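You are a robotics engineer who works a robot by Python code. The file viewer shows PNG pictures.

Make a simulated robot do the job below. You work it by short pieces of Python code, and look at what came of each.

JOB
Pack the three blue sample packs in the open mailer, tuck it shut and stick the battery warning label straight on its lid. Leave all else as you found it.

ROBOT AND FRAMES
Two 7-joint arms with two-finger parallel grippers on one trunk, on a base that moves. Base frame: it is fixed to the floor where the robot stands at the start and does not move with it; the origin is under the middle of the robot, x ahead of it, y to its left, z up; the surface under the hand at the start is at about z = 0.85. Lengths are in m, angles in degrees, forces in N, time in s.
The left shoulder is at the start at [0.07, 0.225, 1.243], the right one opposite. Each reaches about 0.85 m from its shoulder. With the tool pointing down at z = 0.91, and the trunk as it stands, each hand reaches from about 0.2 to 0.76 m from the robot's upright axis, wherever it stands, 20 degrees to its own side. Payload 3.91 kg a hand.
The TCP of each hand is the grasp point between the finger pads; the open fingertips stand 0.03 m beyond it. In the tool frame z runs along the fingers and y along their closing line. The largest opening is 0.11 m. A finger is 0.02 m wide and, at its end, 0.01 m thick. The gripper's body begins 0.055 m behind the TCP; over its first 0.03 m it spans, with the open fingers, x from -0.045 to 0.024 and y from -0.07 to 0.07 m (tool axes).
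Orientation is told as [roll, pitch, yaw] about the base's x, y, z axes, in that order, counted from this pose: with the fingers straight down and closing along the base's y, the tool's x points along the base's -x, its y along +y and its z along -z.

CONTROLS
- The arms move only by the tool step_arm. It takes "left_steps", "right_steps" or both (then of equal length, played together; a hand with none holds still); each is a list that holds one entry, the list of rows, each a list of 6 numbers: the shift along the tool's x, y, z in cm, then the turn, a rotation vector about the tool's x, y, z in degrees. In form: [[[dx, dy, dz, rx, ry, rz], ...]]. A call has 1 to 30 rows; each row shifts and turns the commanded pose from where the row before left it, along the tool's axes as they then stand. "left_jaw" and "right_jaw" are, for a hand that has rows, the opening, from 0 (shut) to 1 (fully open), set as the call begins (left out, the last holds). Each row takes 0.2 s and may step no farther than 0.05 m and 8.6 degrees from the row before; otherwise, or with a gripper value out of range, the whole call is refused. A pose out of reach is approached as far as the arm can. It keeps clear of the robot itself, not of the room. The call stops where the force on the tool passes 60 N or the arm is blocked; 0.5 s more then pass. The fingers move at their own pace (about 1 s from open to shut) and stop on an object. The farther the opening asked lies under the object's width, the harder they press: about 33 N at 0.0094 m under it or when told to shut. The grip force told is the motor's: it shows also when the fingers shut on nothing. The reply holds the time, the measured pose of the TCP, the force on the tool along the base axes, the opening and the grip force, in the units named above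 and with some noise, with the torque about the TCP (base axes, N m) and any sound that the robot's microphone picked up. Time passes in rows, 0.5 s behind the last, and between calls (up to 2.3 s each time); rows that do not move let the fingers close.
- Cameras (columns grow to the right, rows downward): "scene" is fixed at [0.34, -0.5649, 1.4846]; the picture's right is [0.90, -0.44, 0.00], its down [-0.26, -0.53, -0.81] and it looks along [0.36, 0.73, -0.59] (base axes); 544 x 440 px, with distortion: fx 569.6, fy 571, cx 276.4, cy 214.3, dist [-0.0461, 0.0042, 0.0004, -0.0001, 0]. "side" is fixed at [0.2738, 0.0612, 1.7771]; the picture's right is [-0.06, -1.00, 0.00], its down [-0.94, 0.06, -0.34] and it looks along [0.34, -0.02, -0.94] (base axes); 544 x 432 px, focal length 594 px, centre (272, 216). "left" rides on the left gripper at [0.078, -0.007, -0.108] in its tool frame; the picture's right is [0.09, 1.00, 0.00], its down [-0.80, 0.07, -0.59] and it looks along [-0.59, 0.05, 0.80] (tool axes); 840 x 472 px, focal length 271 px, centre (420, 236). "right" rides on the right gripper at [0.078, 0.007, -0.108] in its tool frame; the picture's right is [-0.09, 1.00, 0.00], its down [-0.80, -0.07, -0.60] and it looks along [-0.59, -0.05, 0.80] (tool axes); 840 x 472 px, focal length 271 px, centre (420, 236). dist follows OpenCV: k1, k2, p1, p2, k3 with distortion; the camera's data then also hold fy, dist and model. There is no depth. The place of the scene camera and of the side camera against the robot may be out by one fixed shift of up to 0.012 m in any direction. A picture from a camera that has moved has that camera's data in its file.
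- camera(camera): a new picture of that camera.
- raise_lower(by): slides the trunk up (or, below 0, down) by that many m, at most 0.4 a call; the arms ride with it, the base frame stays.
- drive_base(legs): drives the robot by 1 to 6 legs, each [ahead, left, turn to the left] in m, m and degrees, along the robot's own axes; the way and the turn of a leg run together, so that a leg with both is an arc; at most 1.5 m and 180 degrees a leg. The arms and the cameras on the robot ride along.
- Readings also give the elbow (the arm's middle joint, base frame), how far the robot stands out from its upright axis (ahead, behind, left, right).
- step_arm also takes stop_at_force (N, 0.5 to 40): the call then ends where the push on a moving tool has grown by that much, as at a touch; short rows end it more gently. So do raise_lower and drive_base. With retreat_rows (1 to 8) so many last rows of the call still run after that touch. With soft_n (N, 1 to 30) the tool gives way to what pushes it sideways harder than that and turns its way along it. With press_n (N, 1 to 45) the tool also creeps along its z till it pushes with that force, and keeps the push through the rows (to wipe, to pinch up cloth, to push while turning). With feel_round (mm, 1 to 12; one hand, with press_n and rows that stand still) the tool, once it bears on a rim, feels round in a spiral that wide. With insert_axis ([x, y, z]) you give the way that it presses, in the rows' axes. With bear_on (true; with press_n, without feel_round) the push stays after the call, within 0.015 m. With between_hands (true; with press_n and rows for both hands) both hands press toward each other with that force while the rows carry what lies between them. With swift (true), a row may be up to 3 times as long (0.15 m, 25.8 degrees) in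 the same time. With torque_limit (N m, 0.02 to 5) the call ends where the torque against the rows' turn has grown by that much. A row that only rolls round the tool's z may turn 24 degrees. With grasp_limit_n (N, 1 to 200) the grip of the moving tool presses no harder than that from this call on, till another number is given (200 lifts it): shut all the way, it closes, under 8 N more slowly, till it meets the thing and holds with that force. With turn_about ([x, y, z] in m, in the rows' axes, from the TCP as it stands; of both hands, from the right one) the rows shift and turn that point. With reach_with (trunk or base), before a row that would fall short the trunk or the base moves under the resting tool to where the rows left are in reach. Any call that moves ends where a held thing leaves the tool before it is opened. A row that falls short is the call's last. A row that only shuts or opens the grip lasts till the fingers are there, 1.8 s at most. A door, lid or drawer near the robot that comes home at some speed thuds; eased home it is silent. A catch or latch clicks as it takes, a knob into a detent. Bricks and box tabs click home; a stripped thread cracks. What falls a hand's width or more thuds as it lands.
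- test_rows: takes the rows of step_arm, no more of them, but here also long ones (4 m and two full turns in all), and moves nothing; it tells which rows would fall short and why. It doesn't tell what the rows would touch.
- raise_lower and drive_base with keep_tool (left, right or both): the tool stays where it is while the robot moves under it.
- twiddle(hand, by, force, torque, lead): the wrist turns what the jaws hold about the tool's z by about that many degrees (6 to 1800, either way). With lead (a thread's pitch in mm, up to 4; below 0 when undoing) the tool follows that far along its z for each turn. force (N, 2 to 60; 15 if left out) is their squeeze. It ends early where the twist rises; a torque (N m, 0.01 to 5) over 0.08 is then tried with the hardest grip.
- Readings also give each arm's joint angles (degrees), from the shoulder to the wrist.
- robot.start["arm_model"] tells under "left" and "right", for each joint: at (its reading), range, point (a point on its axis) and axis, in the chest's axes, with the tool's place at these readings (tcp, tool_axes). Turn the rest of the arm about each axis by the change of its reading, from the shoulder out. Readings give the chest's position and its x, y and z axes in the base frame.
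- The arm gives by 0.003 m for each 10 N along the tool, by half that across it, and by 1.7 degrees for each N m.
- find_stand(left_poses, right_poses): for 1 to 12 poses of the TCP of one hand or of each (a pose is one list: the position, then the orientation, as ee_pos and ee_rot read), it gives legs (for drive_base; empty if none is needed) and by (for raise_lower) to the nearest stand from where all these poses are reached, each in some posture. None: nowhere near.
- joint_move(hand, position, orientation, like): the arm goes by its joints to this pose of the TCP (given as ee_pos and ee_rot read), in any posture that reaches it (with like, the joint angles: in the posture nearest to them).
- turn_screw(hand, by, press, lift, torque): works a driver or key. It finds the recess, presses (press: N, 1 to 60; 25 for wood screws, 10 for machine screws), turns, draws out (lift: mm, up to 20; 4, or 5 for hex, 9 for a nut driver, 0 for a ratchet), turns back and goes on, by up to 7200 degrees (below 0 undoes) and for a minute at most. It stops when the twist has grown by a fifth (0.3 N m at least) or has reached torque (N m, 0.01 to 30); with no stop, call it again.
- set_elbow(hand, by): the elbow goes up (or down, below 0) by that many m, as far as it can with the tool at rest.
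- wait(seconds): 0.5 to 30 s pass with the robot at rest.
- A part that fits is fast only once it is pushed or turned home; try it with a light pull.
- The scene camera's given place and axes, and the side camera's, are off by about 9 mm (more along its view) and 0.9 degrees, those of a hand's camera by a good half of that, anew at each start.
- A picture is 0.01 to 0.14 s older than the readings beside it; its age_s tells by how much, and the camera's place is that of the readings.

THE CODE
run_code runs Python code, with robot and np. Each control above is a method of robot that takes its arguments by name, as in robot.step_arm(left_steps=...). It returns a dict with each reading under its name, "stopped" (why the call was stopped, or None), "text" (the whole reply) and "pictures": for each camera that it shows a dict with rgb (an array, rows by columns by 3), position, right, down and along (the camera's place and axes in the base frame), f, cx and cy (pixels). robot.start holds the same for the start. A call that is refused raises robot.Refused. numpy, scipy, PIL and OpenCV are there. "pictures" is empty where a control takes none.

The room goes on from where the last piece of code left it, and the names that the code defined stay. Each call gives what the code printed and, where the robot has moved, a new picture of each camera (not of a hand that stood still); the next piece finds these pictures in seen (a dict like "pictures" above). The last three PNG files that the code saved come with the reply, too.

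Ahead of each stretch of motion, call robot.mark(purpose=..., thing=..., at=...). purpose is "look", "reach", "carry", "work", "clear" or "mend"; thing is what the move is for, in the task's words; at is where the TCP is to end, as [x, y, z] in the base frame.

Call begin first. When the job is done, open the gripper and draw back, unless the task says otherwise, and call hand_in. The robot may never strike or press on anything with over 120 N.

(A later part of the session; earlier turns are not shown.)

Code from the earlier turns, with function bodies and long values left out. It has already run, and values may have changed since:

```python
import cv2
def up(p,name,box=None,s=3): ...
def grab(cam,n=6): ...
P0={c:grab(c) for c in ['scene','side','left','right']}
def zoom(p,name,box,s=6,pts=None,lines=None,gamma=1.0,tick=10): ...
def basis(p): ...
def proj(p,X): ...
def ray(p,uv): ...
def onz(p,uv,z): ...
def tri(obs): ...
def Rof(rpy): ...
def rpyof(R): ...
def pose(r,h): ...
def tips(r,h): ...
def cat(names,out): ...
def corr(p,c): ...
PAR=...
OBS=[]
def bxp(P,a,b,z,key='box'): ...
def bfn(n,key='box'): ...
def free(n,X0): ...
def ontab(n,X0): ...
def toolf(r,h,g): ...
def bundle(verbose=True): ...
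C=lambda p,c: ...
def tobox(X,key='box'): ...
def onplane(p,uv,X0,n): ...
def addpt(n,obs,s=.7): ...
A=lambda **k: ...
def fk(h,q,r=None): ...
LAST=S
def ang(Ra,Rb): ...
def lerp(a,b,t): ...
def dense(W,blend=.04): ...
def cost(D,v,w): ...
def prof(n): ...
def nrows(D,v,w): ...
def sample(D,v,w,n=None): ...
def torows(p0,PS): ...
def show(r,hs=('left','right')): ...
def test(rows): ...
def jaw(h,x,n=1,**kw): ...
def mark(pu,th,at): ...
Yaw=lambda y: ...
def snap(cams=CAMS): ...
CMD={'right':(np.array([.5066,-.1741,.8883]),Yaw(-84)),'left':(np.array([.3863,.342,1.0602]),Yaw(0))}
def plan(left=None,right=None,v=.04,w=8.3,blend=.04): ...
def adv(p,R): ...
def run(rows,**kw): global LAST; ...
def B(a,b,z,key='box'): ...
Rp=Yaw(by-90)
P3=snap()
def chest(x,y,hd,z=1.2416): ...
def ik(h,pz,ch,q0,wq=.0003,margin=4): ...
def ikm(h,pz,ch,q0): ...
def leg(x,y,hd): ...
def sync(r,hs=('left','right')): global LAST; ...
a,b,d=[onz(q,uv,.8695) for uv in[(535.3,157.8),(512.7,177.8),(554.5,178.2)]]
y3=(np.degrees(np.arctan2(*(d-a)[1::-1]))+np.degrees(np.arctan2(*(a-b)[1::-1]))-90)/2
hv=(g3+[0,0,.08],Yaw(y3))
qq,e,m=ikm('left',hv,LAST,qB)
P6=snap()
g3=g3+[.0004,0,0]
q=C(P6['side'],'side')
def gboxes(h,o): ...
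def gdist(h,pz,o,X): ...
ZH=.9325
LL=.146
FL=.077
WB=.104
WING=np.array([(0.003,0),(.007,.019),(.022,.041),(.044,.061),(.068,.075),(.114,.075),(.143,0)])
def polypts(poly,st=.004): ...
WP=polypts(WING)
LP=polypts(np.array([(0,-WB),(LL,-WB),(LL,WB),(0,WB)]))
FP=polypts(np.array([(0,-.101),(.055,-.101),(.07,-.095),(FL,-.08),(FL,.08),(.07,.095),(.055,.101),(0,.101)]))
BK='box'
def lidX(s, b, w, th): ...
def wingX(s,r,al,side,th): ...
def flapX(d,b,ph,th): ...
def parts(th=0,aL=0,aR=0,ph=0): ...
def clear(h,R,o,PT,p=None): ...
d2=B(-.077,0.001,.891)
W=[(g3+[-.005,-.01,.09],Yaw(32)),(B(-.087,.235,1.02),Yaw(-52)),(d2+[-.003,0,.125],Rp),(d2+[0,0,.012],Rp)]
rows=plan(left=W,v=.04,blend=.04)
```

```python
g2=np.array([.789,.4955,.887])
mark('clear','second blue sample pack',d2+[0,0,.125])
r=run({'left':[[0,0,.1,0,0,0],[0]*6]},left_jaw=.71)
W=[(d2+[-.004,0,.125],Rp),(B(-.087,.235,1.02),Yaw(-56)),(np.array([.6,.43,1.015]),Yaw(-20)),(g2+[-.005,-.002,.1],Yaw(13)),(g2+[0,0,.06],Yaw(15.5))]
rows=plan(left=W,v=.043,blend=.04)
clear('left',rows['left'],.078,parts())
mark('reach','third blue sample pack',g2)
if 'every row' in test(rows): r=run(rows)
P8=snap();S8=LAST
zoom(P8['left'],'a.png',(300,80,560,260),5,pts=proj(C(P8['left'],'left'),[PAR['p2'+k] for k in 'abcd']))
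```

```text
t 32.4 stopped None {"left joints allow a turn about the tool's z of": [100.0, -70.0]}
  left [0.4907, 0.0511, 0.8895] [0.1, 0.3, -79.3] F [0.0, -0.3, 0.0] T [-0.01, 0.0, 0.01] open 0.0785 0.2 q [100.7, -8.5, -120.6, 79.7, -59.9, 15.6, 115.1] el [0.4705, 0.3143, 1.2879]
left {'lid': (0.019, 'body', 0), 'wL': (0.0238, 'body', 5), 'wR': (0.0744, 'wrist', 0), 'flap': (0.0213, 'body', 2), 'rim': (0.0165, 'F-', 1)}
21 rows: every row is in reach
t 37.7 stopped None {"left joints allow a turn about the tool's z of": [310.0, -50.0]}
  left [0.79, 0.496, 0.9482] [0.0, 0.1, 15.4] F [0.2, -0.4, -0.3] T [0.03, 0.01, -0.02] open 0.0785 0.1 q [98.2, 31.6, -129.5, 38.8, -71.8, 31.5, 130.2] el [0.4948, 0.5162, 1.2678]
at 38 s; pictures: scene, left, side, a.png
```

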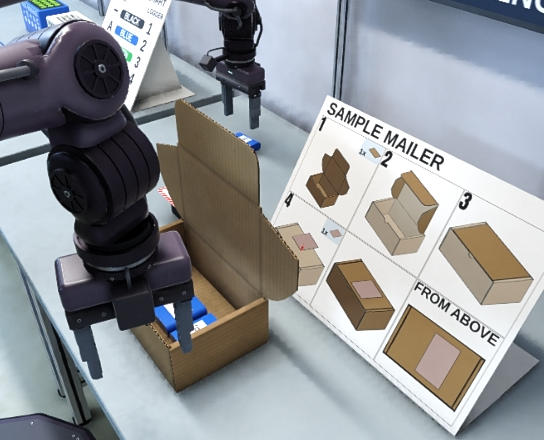

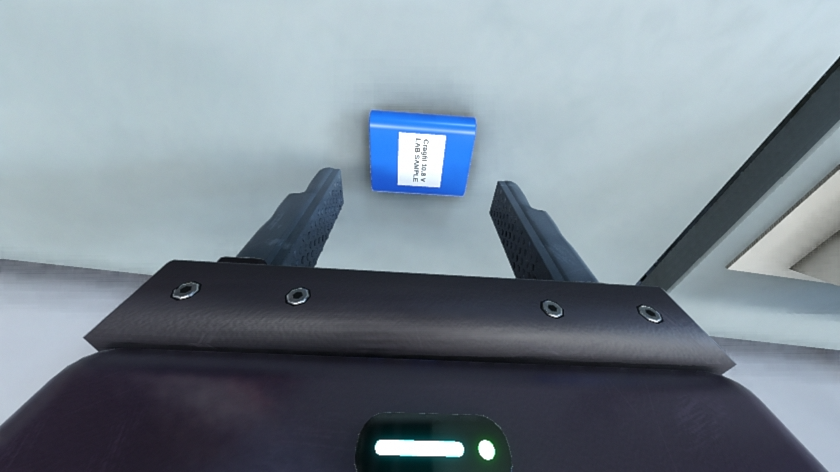

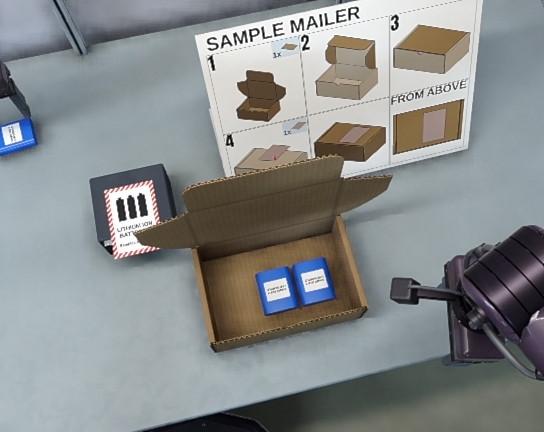

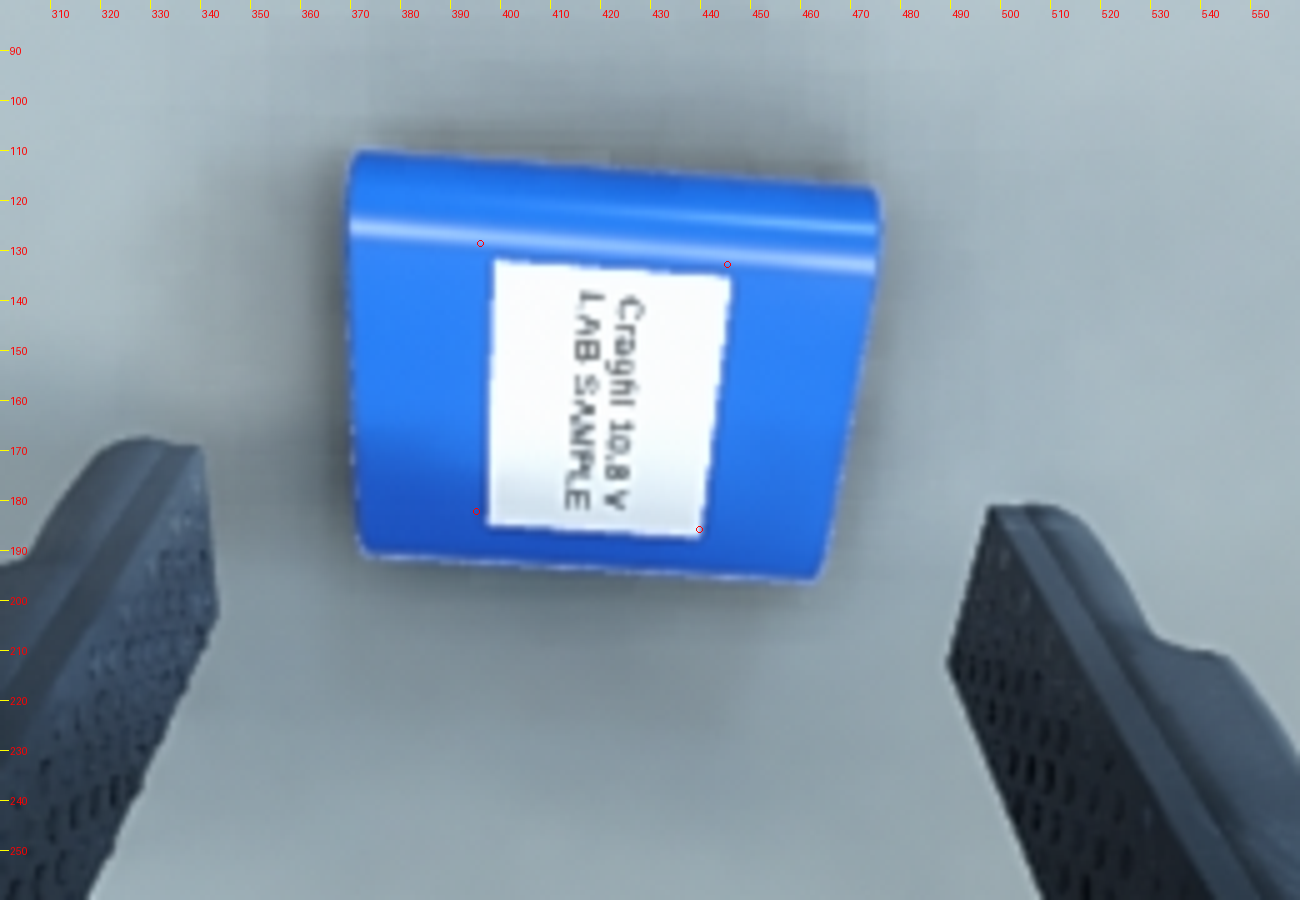

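```python
U=dict(p2b=(399,131.7),p2a=(446.4,135.2),p2d=(440,187.6),p2c=(397.3,184.8))
q=C(P8['left'],'left');X={k:onz(q,uv,.8695) for k,uv in U.items()}
for n,uv in U.items(): OBS.append(('left',P8['left'],uv,free(n,0),.8,n))
c=np.mean(list(X.values()),0);u=X['p2c']+X['p2d']-X['p2a']-X['p2b'];v=X['p2a']+X['p2d']-X['p2c']-X['p2b']
y2=(np.degrees(np.arctan2(u[1],u[0]))+np.degrees(np.arctan2(v[1],v[0]))-90)/2;print(c,y2)
print('mid pack',tobox(onz(C(P8['side'],'side'),(277,290.3),.8725)))
g2=np.r_[c[:2],.887]
r=run(plan(left=[(g2,Yaw(y2))],v=.025),left_jaw=.8)
r=jaw('left',.5,grasp_limit_n=20)
assert .064<r['left_opening']<.07
d3=B(-.077,0.0595,.8905)
W=[(g2+[-.01,-.003,.11],Yaw(12)),(np.array([.6,.43,1.015]),Yaw(-20)),(B(-.087,.235,1.02),Yaw(-56)),(d3+[-.003,0,.125],Rp),(d3+[0,0,.012],Rp)]
rows=plan(left=W,v=.04,blend=.035)
rows['left']+=[[0,0,.7,0,0,0],[0,0,.35,0,0,0],[0,0,.15,0,0,0]]
clear('left',rows['left'],.068,parts())
mark('carry','third blue sample pack',d3)
if 'every row' in test(rows): r=run(rows)
print(tobox(LAST['left_ee_pos']))
```

```text
[0.7899 0.497  0.8695] 15.730756464191096
mid pack [-0.0801  0.0026  0.0204]
t 39.3 stopped None {"left joints allow a turn about the tool's z of": [310.0, -60.0]}
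  left [0.79, 0.4967, 0.8863] [0.0, 0.2, 15.9] F [-0.8, 0.1, -1.1] T [0.02, 0.03, 0.01] open 0.0877 0.0 q [89.6, 28.5, -129.0, 31.5, -66.5, 32.5, 130.8] el [0.5016, 0.5015, 1.2293]
t 40.6 stopped None {'left_mean force': [0.15, 0.08, 0.06], 'right_mean force': [-0.16, -0.14, 0.06], "left joints allow a turn about the tool's z of": [310.0, -60.0]}
  left [0.7898, 0.4967, 0.8866] [-0.2, 0.2, 15.8] F [-0.8, 0.6, 0.8] T [-0.08, -0.01, -0.04] open 0.0676 19.2 q [89.7, 28.9, -128.6, 31.9, -66.5, 32.1, 130.7] el [0.4988, 0.5041, 1.2311]
left {'lid': (0.0185, 'body', 24), 'wL': (0.0216, 'body', 16), 'wR': (0.1285, 'wrist', 21), 'flap': (0.0205, 'body', 18), 'rim': (0.0186, 'body', 24)}
25 rows: every row is in reach
t 46.6 stopped None {"left joints allow a turn about the tool's z of": [310.0, -60.0]}
  left [0.4798, 0.1068, 0.8909] [0.0, 0.0, -79.6] F [-0.7, -0.4, -0.5] T [-0.02, 0.01, -0.01] open 0.0676 19.8 q [103.4, 1.0, -121.8, 94.2, -57.7, 11.0, 117.8] el [0.4866, 0.359, 1.3048]
[-0.077   0.0583  0.0388]
at 47 s; pictures: scene, left, side
```

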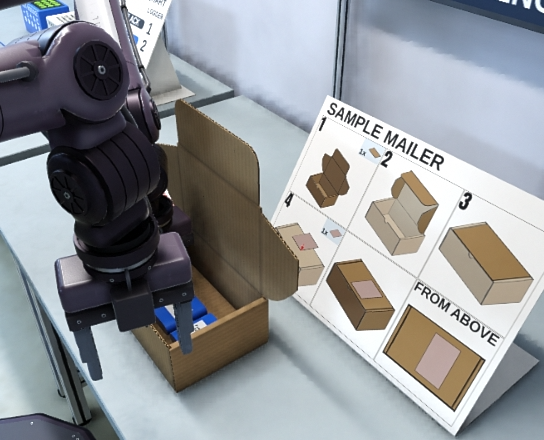

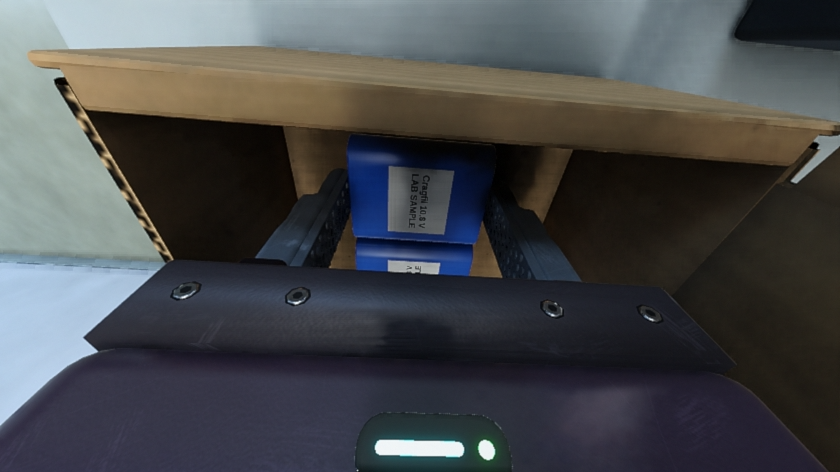

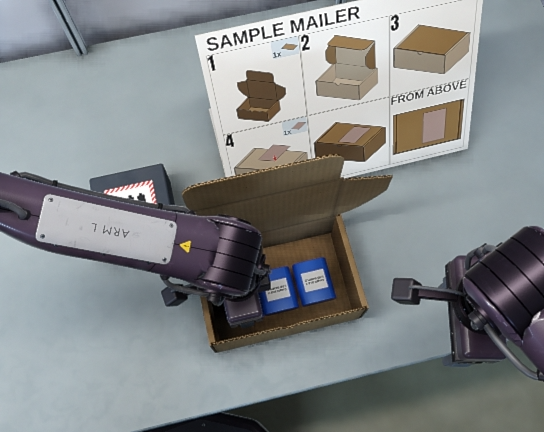

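```python
P9=snap();S9=LAST
bundle(False);print({k:PAR[k] for k in('box','dim','zt','lab','labBL')})
for k in ['wL','wR','lidL','lidR']: print(k,tobox(PAR[k]),PAR[k][2])
def axes():
    t=PAR[BK][2];return np.array([np.cos(t),np.sin(t),0]),np.array([-np.sin(t),np.cos(t),0]),np.array([0,0,1.])
ea,eb,ez=axes()
for nm,c,p,uvs in [('scene','scene',P0['scene'],[(220,257),(240,277.3),(200,237),(220,175),(240,190.5),(200,160.3),(240,139.5),(200,113)]),('side','side',P0['side'],[(270,230.5),(260,196),(260,172)]),('r','right',P3['right'],[(786,3),(700,163)])]:
    print(nm,[np.round(tobox(onplane(C(p,c),uv,B(-.003,0,0),ea))[1:]+[0,PAR['zt'][0]],4).tolist() for uv in uvs])
q=C(P9['left'],'left')
for z in(.932,.935): print([np.round(tobox(onz(q,uv,z))[:2],4).tolist() for uv in[(27,55),(85,110),(790,166),(830,125),(55,80),(65,78),(812,145),(818,148)]])
print([np.round(tobox(onz(q,uv,.855))[:2],4).tolist() for uv in[(284,127),(298,198),(573,150),(543,218)]])
def nrm(v): v=np.array(v,float);return v/np.linalg.norm(v)
def Rzx(z,x):
    z=nrm(z);y=nrm(np.cross(z,x));return np.array([np.cross(y,z),y,z]).T
sd=lambda a:np.sin(np.radians(a));cd=lambda a:np.cos(np.radians(a))
def tipat(X,R): return (X-.03*R[:,2],R)
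def flap_pose(ph,th=0,g=35,d=.028,b=-.07,back=0):
    u=nrm(flapX(1,0,ph,th)-flapX(0,0,ph,th));R=Rzx(eb*cd(g)-u*sd(g),u)
    return tipat(flapX(d,b,ph,th)-back*R[:,2],R)
RL=Rzx(-eb*cd(45)-ez*sd(45),eb);RR=Rzx(eb*cd(35)-ez*sd(35),ez)
RG=Rzx((ea*cd(50)+eb*sd(50))*cd(20)-ez*sd(20),ez)
RLab=lambda p:Rzx(ea*cd(p)-ez*sd(p),eb)
SR=[('f%d'%a,flap_pose(a)) for a in(0,30,60,90,115)]+[('w%d'%a,tipat(wingX(.07,.06,a,-1,0),RR)) for a in(0,115)]+[('guide',tipat(B(-.14,-.04,.955),RG)),('press',tipat(B(-.03,0,.935),Rp)),('press',tipat(B(-.13,0,.935),Rp))]
SL=[('w%d'%a,tipat(wingX(.07,.06,a,1,0),RL)) for a in(0,115)]+[('l%d'%a,tipat(lidX(.115,.04,-.01,a),RL)) for a in(0,45,90)]+[('lab45',tipat(np.array([.50,.25,.95]),RLab(45))),('lab',tipat(np.array([.56,.26,.924]),RLab(8))),('put',tipat(B(-.117,0,.955),RLab(15)))]
for D,bb in [(.55,0),(.6,-.03),(.62,-.06)]:
    st=(*B(-D,bb,0)[:2],10.4);print(np.array(st));ch=chest(*st)
    for h,SS in(('right',SR),('left',SL)):
        q=np.array(LAST[h+'_joint angles'])
        for nm,pz in SS:
            q,e,m=ikm(h,pz,ch,q);print('  ',h,nm,q.round(0),round(e,4),round(m),fk(h,q,ch)[2][3].round(2))
```

```text
{'box': array([0.5663, 0.0633, 0.1815]), 'dim': array([0.2333, 0.1492, 0.0826, 0.0089]), 'zt': array([0.852]), 'lab': array([0.5372, 0.2947, 0.9243]), 'labBL': array([0.6497, 0.316 , 0.9253])}
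wL [0.0003 0.1782 0.1937] 1.0456965519043495
wR [ 0.0002 -0.1782  0.194 ] 1.0459991798543529
lidL [-0.0007  0.1034  0.2245] 1.0765159824360804
lidR [ 0.0003 -0.1036  0.2267] 1.0786813269779116
scene [[-0.0015, 0.9345], [-0.0543, 0.9321], [0.0557, 0.9365], [-0.0166, 1.0845], [-0.0635, 1.0847], [0.0347, 1.083], [-0.0679, 1.159], [0.024, 1.1582]]
side [[-0.005, 0.9388], [0.0065, 1.0857], [0.0046, 1.1594]]
r [[0.0197, 0.9355], [-0.0117, 0.9357]]
[[-0.1533, 0.116], [-0.1487, 0.1071], [0.0043, 0.1072], [0.0048, 0.1162], [-0.151, 0.1122], [-0.1489, 0.1127], [0.0049, 0.1121], [0.0068, 0.1116]]
[[-0.1497, 0.1164], [-0.1453, 0.1079], [-0.0001, 0.1081], [0.0004, 0.1166], [-0.1475, 0.1128], [-0.1455, 0.1133], [0.0005, 0.1127], [0.0023, 0.1122]]
[[-0.1445, 0.0849], [-0.1448, 0.0465], [-0.0011, 0.085], [-0.0023, 0.0443]]
[ 0.0253 -0.0359 10.4   ]
   right f0 [ 105.   51. -104.   92.  -39.   45. -115.] 0.0 43 [ 0.37 -0.43  1.29]
   right f30 [ 104.   65. -105.  112.  -26.   23. -133.] 0.0 32 [ 0.32 -0.48  1.27]
   right f60 [ 115.   69. -133.  123.    3.    8. -160.] 0.0 12 [ 0.3  -0.49  1.28]
   right f90 [ 110.   57. -147.  113.   38.   11. -172.] 0.028 0 [ 0.35 -0.46  1.29]
   right f115 [  85.   38. -147.   77.   84.   23. -172.] 0.0457 0 [ 0.41 -0.37  1.2 ]
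   right w0 [ 110.   54. -132.   87.  -18.   54. -120.] 0.0 15 [ 0.36 -0.44  1.29]
   right w115 [ 110.   55. -129.  104.  -17.   38. -114.] 0.0 18 [ 0.35 -0.45  1.29]
   right guide [  78.   68. -132.  134.   27.  -15. -125.] 0.0 10 [ 0.31 -0.49  1.2 ]
   right press [ 112.    1. -126.   80.  -58.   28. -101.] 0.0 21 [ 0.41 -0.18  1.34]
   right press [ 115.    8. -120.  103.  -59.   18.  -86.] 0.0 25 [ 0.41 -0.22  1.36]
   left w0 [ 114.   51. -131.   89.  -30.   48.   57.] 0.0 16 [0.2  0.45 1.31]
   left w115 [ 113.   52. -127.  105.  -28.   34.   67.] 0.0 20 [0.2  0.45 1.31]
   left l0 [ 113.   39. -122.   91.  -28.   41.   72.] 0.0 25 [0.25 0.41 1.33]
   left l45 [ 114.   50. -123.  110.  -28.   30.   73.] 0.0 24 [0.21 0.45 1.32]
   left l90 [ 106.   51. -128.  115.  -22.   20.   67.] 0.0 19 [0.21 0.45 1.29]
   left lab45 [ 113.   53. -132.  128.  -43.  -44.   61.] 0.0 15 [0.19 0.46 1.31]
   left lab [  91.   13. -147.  102.  -84.  -95.  140.] 0.0077 0 [0.33 0.31 1.23]
   left put [  81.   14. -125.  123.  -11. -108.   44.] 0.0 7 [0.33 0.31 1.18]
[-0.0184 -0.0745 10.4   ]
   right f0 [ 105.   40. -107.   79.  -35.   49. -113.] 0.0 40 [ 0.36 -0.42  1.3 ]
   right f30 [ 105.   53. -109.  101.  -21.   24. -131.] 0.0 38 [ 0.32 -0.47  1.29]
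   right f60 [ 104.   59. -120.  113.    3.    7. -157.] 0.0 15 [ 0.3  -0.5   1.27]
   right f90 [ 108.   45. -147.  106.   44.    3. -172.] 0.0148 0 [ 0.34 -0.45  1.29]
   right f115 [  83.   28. -147.   66.   84.   14. -172.] 0.0367 0 [ 0.38 -0.37  1.19]
   right w0 [ 106.   43. -132.   76.   -9.   57. -111.] 0.0 15 [ 0.35 -0.43  1.29]
   right w115 [ 108.   44. -130.   93.   -9.   41. -107.] 0.0 17 [ 0.34 -0.44  1.3 ]
   right guide [  85.   56. -132.  126.   25.  -19. -113.] 0.0 15 [ 0.31 -0.49  1.21]
   right press [ 105.   -9. -126.   57.  -65.   33. -112.] 0.0 14 [ 0.36 -0.17  1.31]
   right press [ 109.    2. -117.   87.  -64.   21.  -95.] 0.0 20 [ 0.37 -0.22  1.33]
   left w0 [ 110.   44. -132.   73.  -29.   57.   54.] 0.0 15 [0.19 0.39 1.31]
   left w115 [ 111.   48. -126.   92.  -30.   42.   62.] 0.0 21 [0.17 0.4  1.31]
   left l0 [ 110.   35. -122.   76.  -30.   49.   66.] 0.0 25 [0.22 0.36 1.32]
   left l45 [ 112.   47. -123.   99.  -30.   37.   68.] 0.0 24 [0.17 0.4  1.31]
   left l90 [ 105.   50. -127.  104.  -24.   28.   63.] 0.0 20 [0.17 0.41 1.28]
   left lab45 [ 112.   55. -132.  119.  -36.  -37.   50.] 0.0 15 [0.14 0.43 1.3 ]
   left lab [  74.   47. -132.   98.   59.  -47.  -16.] 0.0 15 [0.17 0.4  1.17]
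   left put [   0.   14.  -64.  117.   70.  -26. -101.] 0.0 14 [0.01 0.22 0.95]
[-0.0327 -0.1076 10.4   ]
   right f0 [ 102.   33. -104.   72.  -37.   49. -115.] 0.0 43 [ 0.36 -0.42  1.29]
   right f30 [ 101.   47. -105.   96.  -23.   23. -130.] 0.0 42 [ 0.33 -0.48  1.28]
   right f60 [  98.   53. -113.  108.    0.    5. -157.] 0.0 15 [ 0.31 -0.51  1.26]
   right f90 [ 107.   38. -147.  102.   46.   -3. -172.] 0.0086 0 [ 0.34 -0.45  1.3 ]
   right f115 [  83.   23. -147.   63.   81.    9. -172.] 0.0339 0 [ 0.37 -0.37  1.19]
   right w0 [ 104.   37. -132.   71.   -4.   56. -106.] 0.0 15 [ 0.35 -0.44  1.29]
   right w115 [ 106.   37. -130.   88.   -5.   41. -102.] 0.0 17 [ 0.35 -0.44  1.3 ]
   right guide [  86.   48. -130.  122.   25.  -23. -108.] 0.0 17 [ 0.33 -0.49  1.21]
   right press [ 101.  -20. -133.   39.  -65.   43. -116.] 0.0 3 [ 0.33 -0.15  1.28]
   right press [ 109.   -5. -119.   77.  -64.   25.  -97.] 0.0 18 [ 0.35 -0.22  1.33]
   left w0 [ 107.   42. -132.   63.  -32.   63.   49.] 0.0 15 [0.19 0.35 1.3 ]
   left w115 [ 107.   48. -122.   85.  -36.   46.   55.] 0.0 25 [0.16 0.37 1.3 ]
   left l0 [ 107.   34. -120.   68.  -36.   54.   59.] 0.0 27 [0.21 0.32 1.31]
   left l45 [ 109.   49. -120.   93.  -35.   41.   61.] 0.0 27 [0.16 0.37 1.3 ]
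   left l90 [ 102.   52. -123.   99.  -29.   33.   58.] 0.0 24 [0.15 0.38 1.27]
   left lab45 [ 112.   59. -132.  115.  -33.  -33.   42.] 0.0 15 [0.11 0.4  1.29]
   left lab [  76.   50. -132.   94.   53.  -43.  -10.] 0.0 15 [0.15 0.38 1.18]
   left put [  7.  22. -66. 118.  70. -33. -94.] 0.0 14 [0.02 0.23 0.96]
at 47 s; pictures: none, as the robot has not moved
```

```python
ZH=.934;LL=.1445;FL=.075
WING=np.array([(0.003,0),(.006,.019),(.021,.041),(.043,.061),(.067,.0745),(.112,.0745),(.143,0)]);WP=polypts(WING)
LP=polypts(np.array([(0,-WB),(LL,-WB),(LL,WB),(0,WB)]));FP=polypts(np.array([(0,-.101),(.053,-.101),(.068,-.095),(FL,-.08),(FL,.08),(.068,.095),(.053,.101),(0,.101)]))
def flap_pose(ph,th=-.6,g=40,d=.03,b=.062,back=0):
    u=nrm(flapX(1,0,ph,th)-flapX(0,0,ph,th));R=Rzx(-eb*cd(g)-u*sd(g),-u)
    return tipat(flapX(d,b,ph,th)-back*R[:,2],R)
st=(*B(-.595,-.015,0)[:2],10.4);ch=chest(*st);q=np.array(LAST['left_joint angles']);ok=True
for nm,pz in [('pre',flap_pose(0,back=.075))]+[('f%d'%a,flap_pose(a)) for a in(0,30,60,90,120)]+[('post',flap_pose(110,back=.07))]:
    q,e,m=ikm('left',pz,ch,q);print(nm,q.round(0),round(e,4),round(m),fk('left',q,ch)[2][3].round(2),fk('left',q,ch)[2][4].round(2));ok&=e<.001
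if ok:
    mark('clear','third blue sample pack',d3+[-.01,0,.16])
    r=run({'left':[[0,0,.05,0,0,0],[0]*6]},left_jaw=.71)
    r=run(plan(left=[(d3+[-.003,0,.11],Rp),(d3+[-.012,0.015,.16],Rp)]))
    mark('reach','mailer lid',flap_pose(0)[0])
    sync(robot.drive_base(legs=[leg(*st)]))
```

```text
pre [ 117.   43. -115.   74.  -48.   60.   56.] 0.0 32 [0.18 0.4  1.34] [0.46 0.34 1.35]
f0 [ 109.   41. -110.   78.  -42.   51.   62.] 0.0 37 [0.2  0.4  1.31] [0.47 0.3  1.3 ]
f30 [ 109.   57. -110.  103.  -27.   24.   48.] 0.0 37 [0.14 0.44 1.29] [0.39 0.3  1.27]
f60 [ 101.   67. -114.  117.   -5.    5.   21.] 0.0 27 [0.1  0.46 1.26] [0.32 0.31 1.19]
f90 [  86.   65. -120.  115.   28.    4.  -14.] 0.0 27 [0.1  0.46 1.22] [0.3  0.3  1.08]
f120 [  70.   53. -118.   97.   58.   17.  -35.] 0.0 26 [0.15 0.43 1.17] [0.31 0.3  0.98]
post [  73.   68. -123.  109.   51.   20.  -32.] 0.0 24 [0.08 0.46 1.2 ] [0.25 0.33 1.  ]
t 47.5 stopped None {"left joints allow a turn about the tool's z of": [310.0, -60.0]}
  left [0.4791, 0.108, 0.8893] [0.0, 0.1, -79.6] F [-0.2, 0.1, 1.1] T [-0.01, -0.01, 0.0] open 0.0783 0.0 q [103.3, 1.0, -121.8, 94.0, -57.7, 11.1, 117.7] el [0.4854, 0.3566, 1.3002]
t 49.2 stopped None {"left joints allow a turn about the tool's z of": [310.0, -50.0]}
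  left [0.4671, 0.1221, 1.0508] [0.0, 0.0, -79.6] F [0.0, 0.4, -0.3] T [0.01, -0.01, -0.03] open 0.0783 0.0 q [121.0, 9.4, -108.5, 104.7, -69.5, 26.2, 120.2] el [0.4632, 0.4073, 1.3928]
t 52.1 stopped None {}
  left [0.3828, -0.0002, 1.05] [0.1, 0.3, -54.2] F [-0.3, -0.1, 0.8] T [0.02, 0.0, -0.02] open 0.0783 0.0 q [121.0, 9.4, -108.5, 104.7, -69.5, 26.1, 120.2] el [0.2566, 0.2541, 1.3879]
  right [0.4412, -0.2859, 1.0578] [0.1, 0.3, -68.7] F [-0.7, 0.1, -0.4] T [-0.03, 0.02, 0.01] open 0.0784 0.1 q [140.2, 63.3, -133.2, 118.6, -82.9, 19.3, -142.1] el [0.2443, -0.5015, 1.3464]
[-0.0185, -0.0507, 10.8] [-0.0136, -0.0568, 1.2426]
at 52 s; pictures: scene, right, left, side
```

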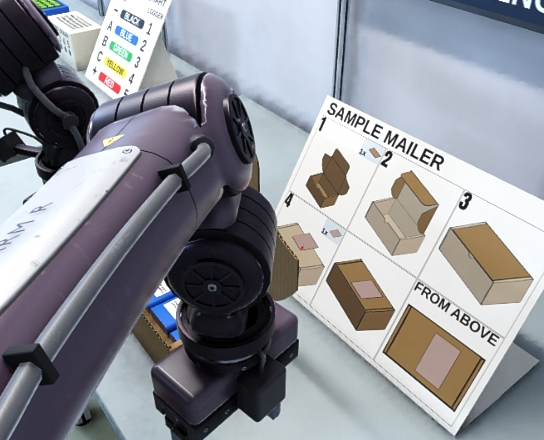

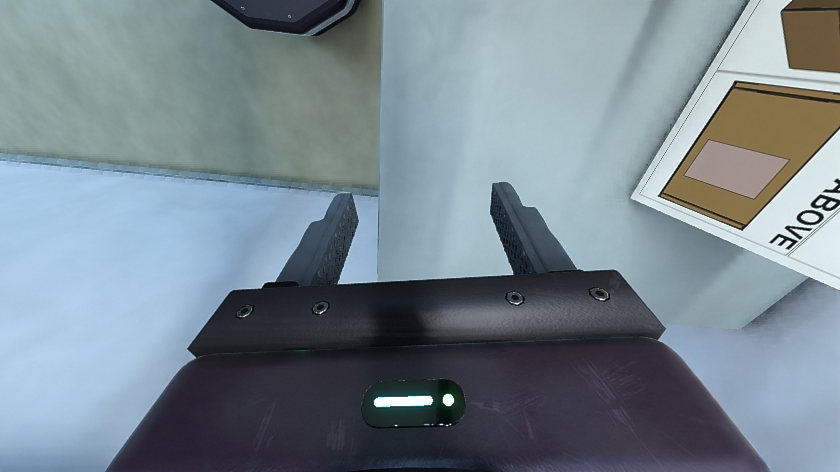

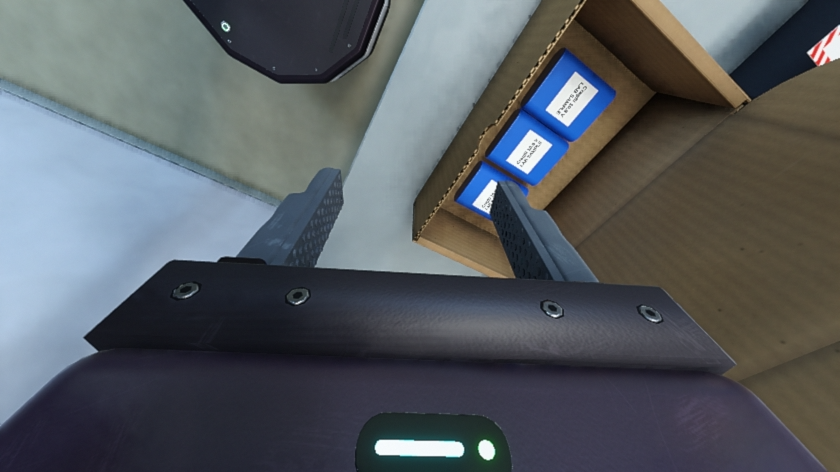

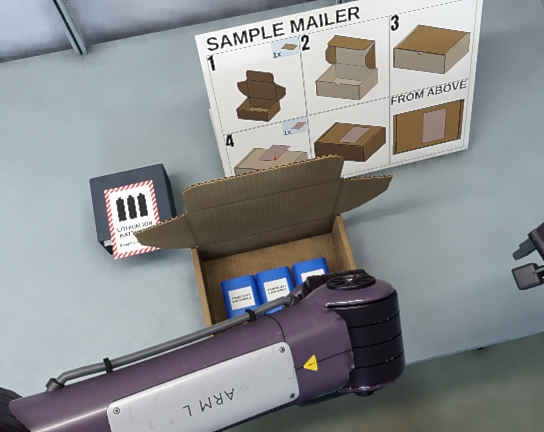

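```python
P10=snap();S10=LAST
pre=flap_pose(0,back=.068);v1=flap_pose(0,back=.095)
W=[(v1[0]-ea*.03,v1[1]),(flap_pose(0,back=.09)),pre]
rows=plan(left=W,blend=.03)
clear('left',rows['left'],.035,parts(-.6))
mark('reach','mailer tuck flap',flap_pose(0)[0])
if 'every row' in test(rows): r=run(rows,left_jaw=.28)
P11=snap();S11=LAST
def outline(th=0,aL=0,aR=0,ph=0):
    cl=lambda A:np.vstack([A,A[:1]])
    F=np.array([(0,-.101),(.053,-.101),(.068,-.095),(FL,-.08),(FL,.08),(.068,.095),(.053,.101),(0,.101)])
    Lq=np.array([(0,-WB),(LL,-WB),(LL,WB),(0,WB)])
    return [cl(lidX(Lq[:,0],Lq[:,1],0,th)),wingX(WING[:,0],WING[:,1],aL,1,th),wingX(WING[:,0],WING[:,1],aR,-1,th),flapX(F[:,0],F[:,1],ph,th),
      cl(np.array([B(a,b,.935,BK) for a,b in[(0,.1166),(-.149,.1166),(-.149,-.1166),(0,-.1166)]]))]
def over(P,c,name,box=None,s=2,gamma=.8,**k):
    q=C(P[c],c);Ls=[]
    for L in outline(**k):
        for a,b in zip(L,L[1:]):
            X=np.array([a+(b-a)*t for t in np.linspace(0,1,12)]);X=X[(X-q['position'])@q['along']>.02]
            if len(X)>1: Ls.append(proj(q,X))
    zoom(P[c],name,box or (0,0,*P[c]['rgb'].shape[1::-1]),s,lines=Ls,gamma=gamma,tick=10 if s>3 else 20)
over(P11,'left','a.png',th=-.6)
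over(P10,'left','b.png',(380,0,840,400),3,th=-.6)
```

```text
left {'lid': (0.0619, 'f+', 6), 'wL': (0.0631, 'f+', 6), 'wR': (0.1546, 'body', 0), 'flap': (0.0253, 'f-', 10), 'rim': (0.0928, 'f+', 0)}
11 rows: every row is in reach
t 55.2 stopped None {"left joints allow a turn about the tool's z of": [260.0, -130.0]}
  left [0.5437, 0.1976, 1.1716] [-0.8, -50.4, -78.7] F [-0.5, 0.0, -0.4] T [0.02, -0.06, -0.01] open 0.0303 0.1 q [115.9, 43.0, -112.6, 74.7, -47.9, 58.6, 57.3] el [0.1819, 0.406, 1.3354]
at 55 s; pictures: scene, left, side, a.png, b.png
```

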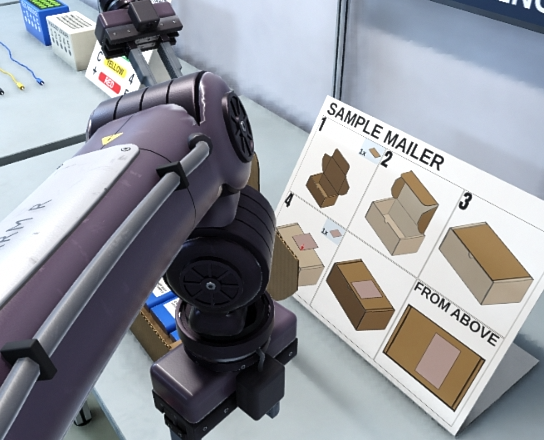

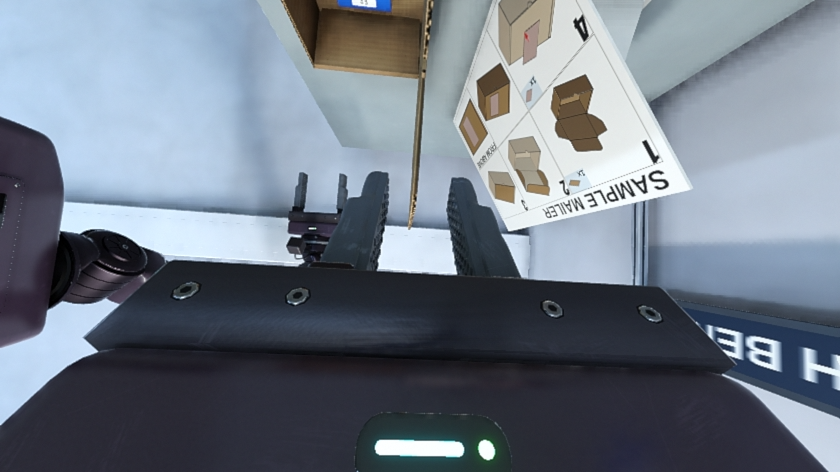

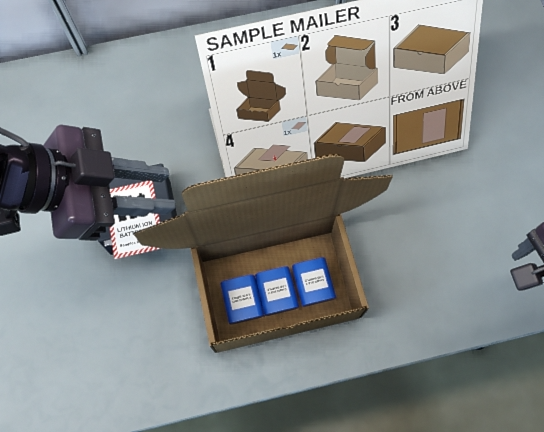

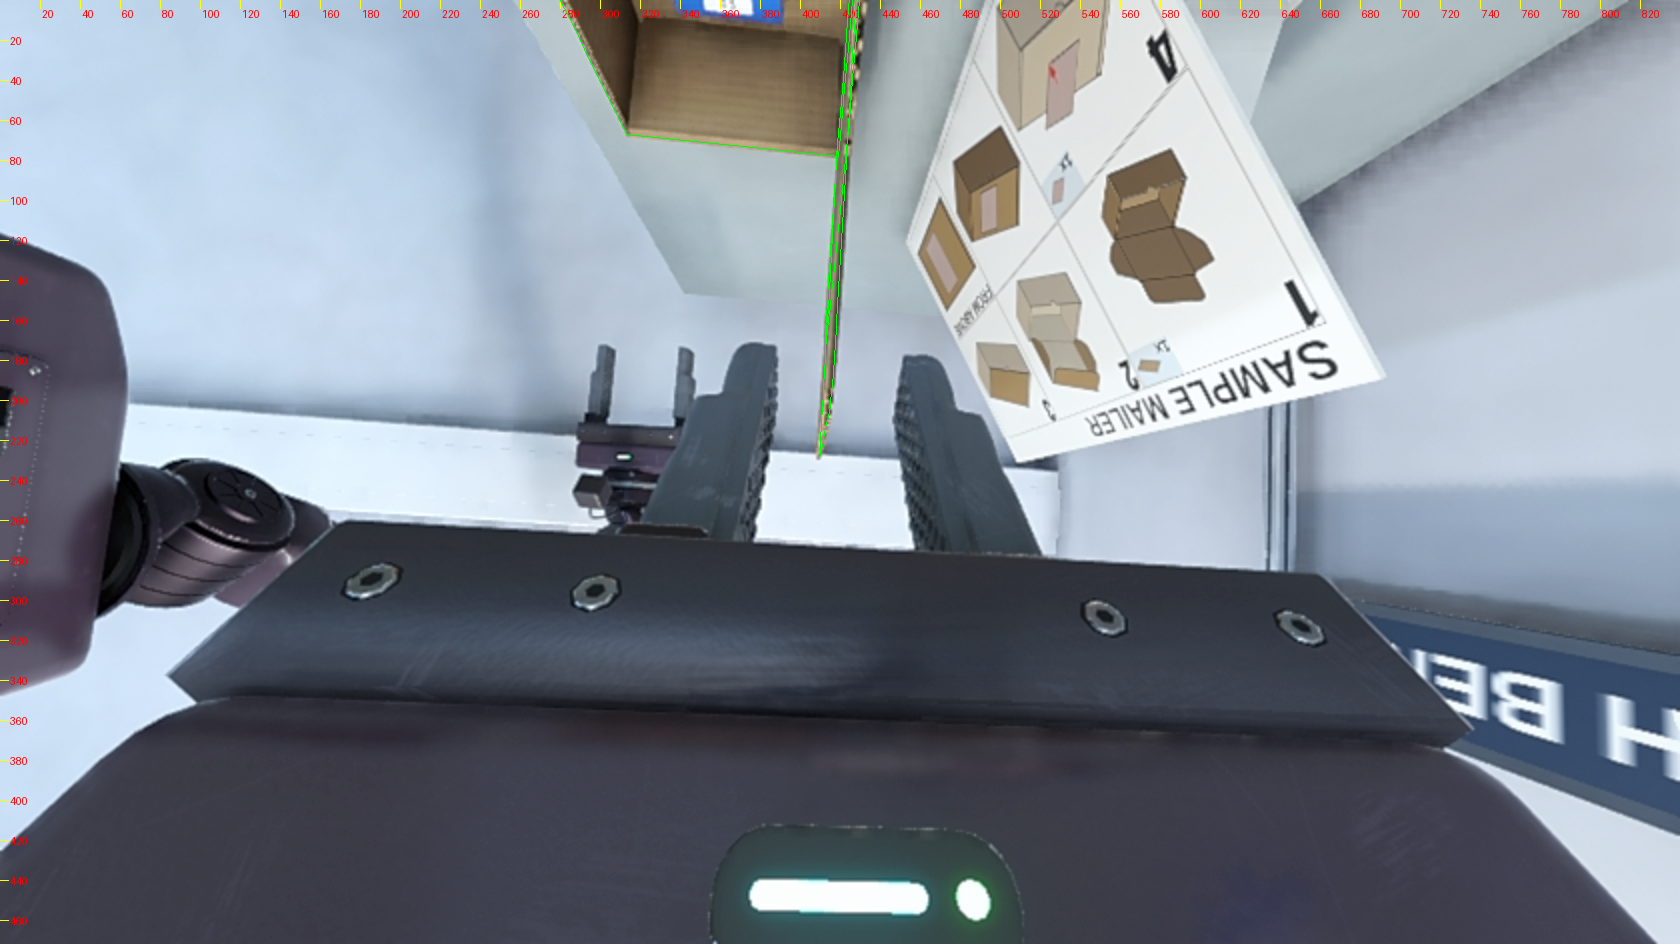

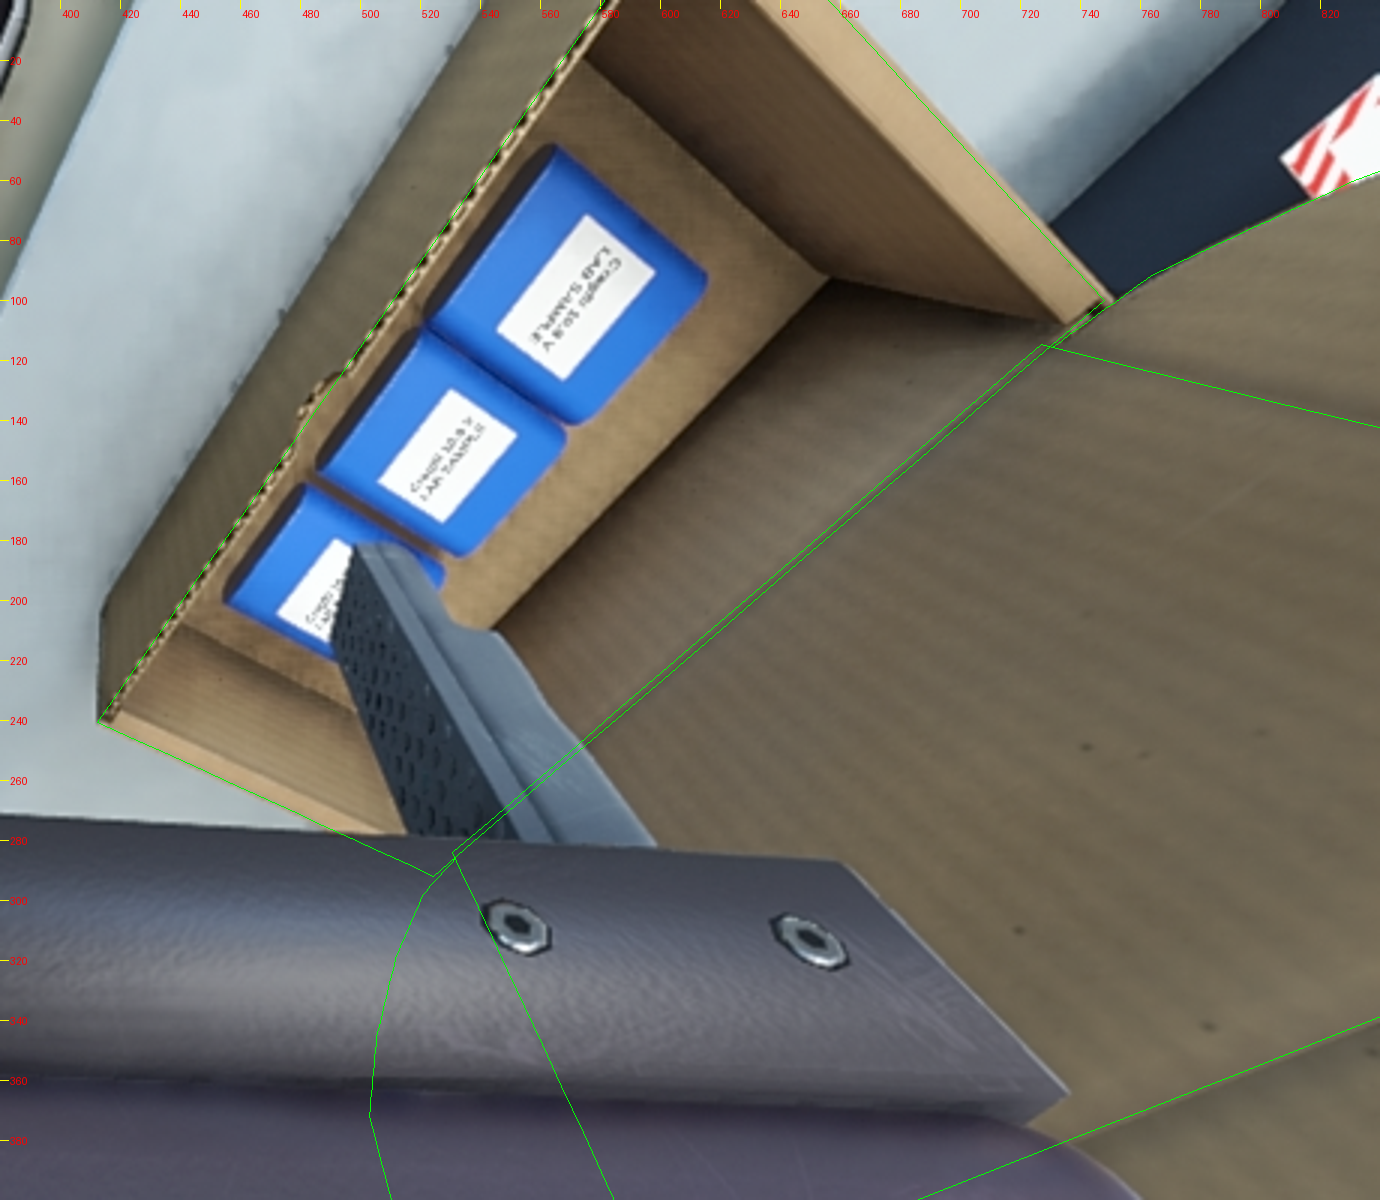

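```python
AH=.0003
def lidX(s,b,w,th):
    s,b,w=np.broadcast_arrays(s,b,w);t=np.radians(th);x,y,k=PAR[BK]
    a=AH-s*np.sin(t)-w*np.cos(t);z=ZH+s*np.cos(t)-w*np.sin(t)
    return np.stack([x+a*np.cos(k)-b*np.sin(k),y+a*np.sin(k)+b*np.cos(k),z],-1)
fp=lambda ph,back=0:flap_pose(ph,th=0,d=.032,back=back)
r=run(plan(left=[fp(0)],v=.025))
r=jaw('left',.045)
print(r['left_opening'])
mark('work','mailer tuck flap',fp(120)[0])
rows=plan(left=[fp(a) for a in np.linspace(5,120,24)],w=6.5,blend=0)
rows['left']+=[[0]*6]*2
clear('left',rows['left'],.005,{k:v for k,v in parts().items() if k!='flap'})
if 'every row' in test(rows): r=run(rows)
P12=snap();S12=LAST
over(P12,'left','a.png',ph=117)
over(P12,'side','b.png',(100,130,420,370),4,ph=117)
```

```text
t 57.2 stopped None {"left joints allow a turn about the tool's z of": [260.0, -130.0]}
  left [0.5523, 0.1479, 1.1296] [0.0, -50.1, -79.6] F [0.0, -0.8, 0.0] T [0.01, 0.01, 0.02] open 0.0303 0.0 q [109.5, 40.9, -109.5, 78.9, -41.5, 50.3, 62.3] el [0.1972, 0.4014, 1.316]
t 58.6 stopped None {'left_mean force': [-0.29, -0.02, -0.04], 'right_mean force': [0.19, -0.02, 0.02], "left joints allow a turn about the tool's z of": [260.0, -130.0]}
  left [0.5521, 0.1476, 1.1298] [-0.1, -50.1, -79.3] F [0.5, -0.8, -0.5] T [-0.02, -0.02, 0.03] open 0.0072 0.1 q [109.6, 40.8, -109.5, 78.8, -41.7, 50.4, 62.4] el [0.1972, 0.4014, 1.316]
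0.0072
left {'lid': (0.0149, 'f-', 20), 'wL': (0.0307, 'body', 20), 'wR': (0.162, 'f-', 20), 'rim': (0.037, 'body', 22)}
23 rows: every row is in reach
t 63.3 stopped None {'left_mean force': [-1.25, 0.29, 2.51], 'right_mean force': [-0.03, -0.23, -0.19], "left joints allow a turn about the tool's z of": [140.0, -220.0]}
  left [0.5062, 0.1405, 1.0557] [110.4, 22.5, -125.2] F [-0.5, -0.2, 2.9] T [0.03, 0.05, 0.01] open 0.0052 1.1 q [71.7, 51.7, -120.0, 97.0, 58.8, 16.2, -35.8] el [0.1479, 0.4358, 1.1685]
at 63 s; pictures: scene, left, side, a.png, b.png
```

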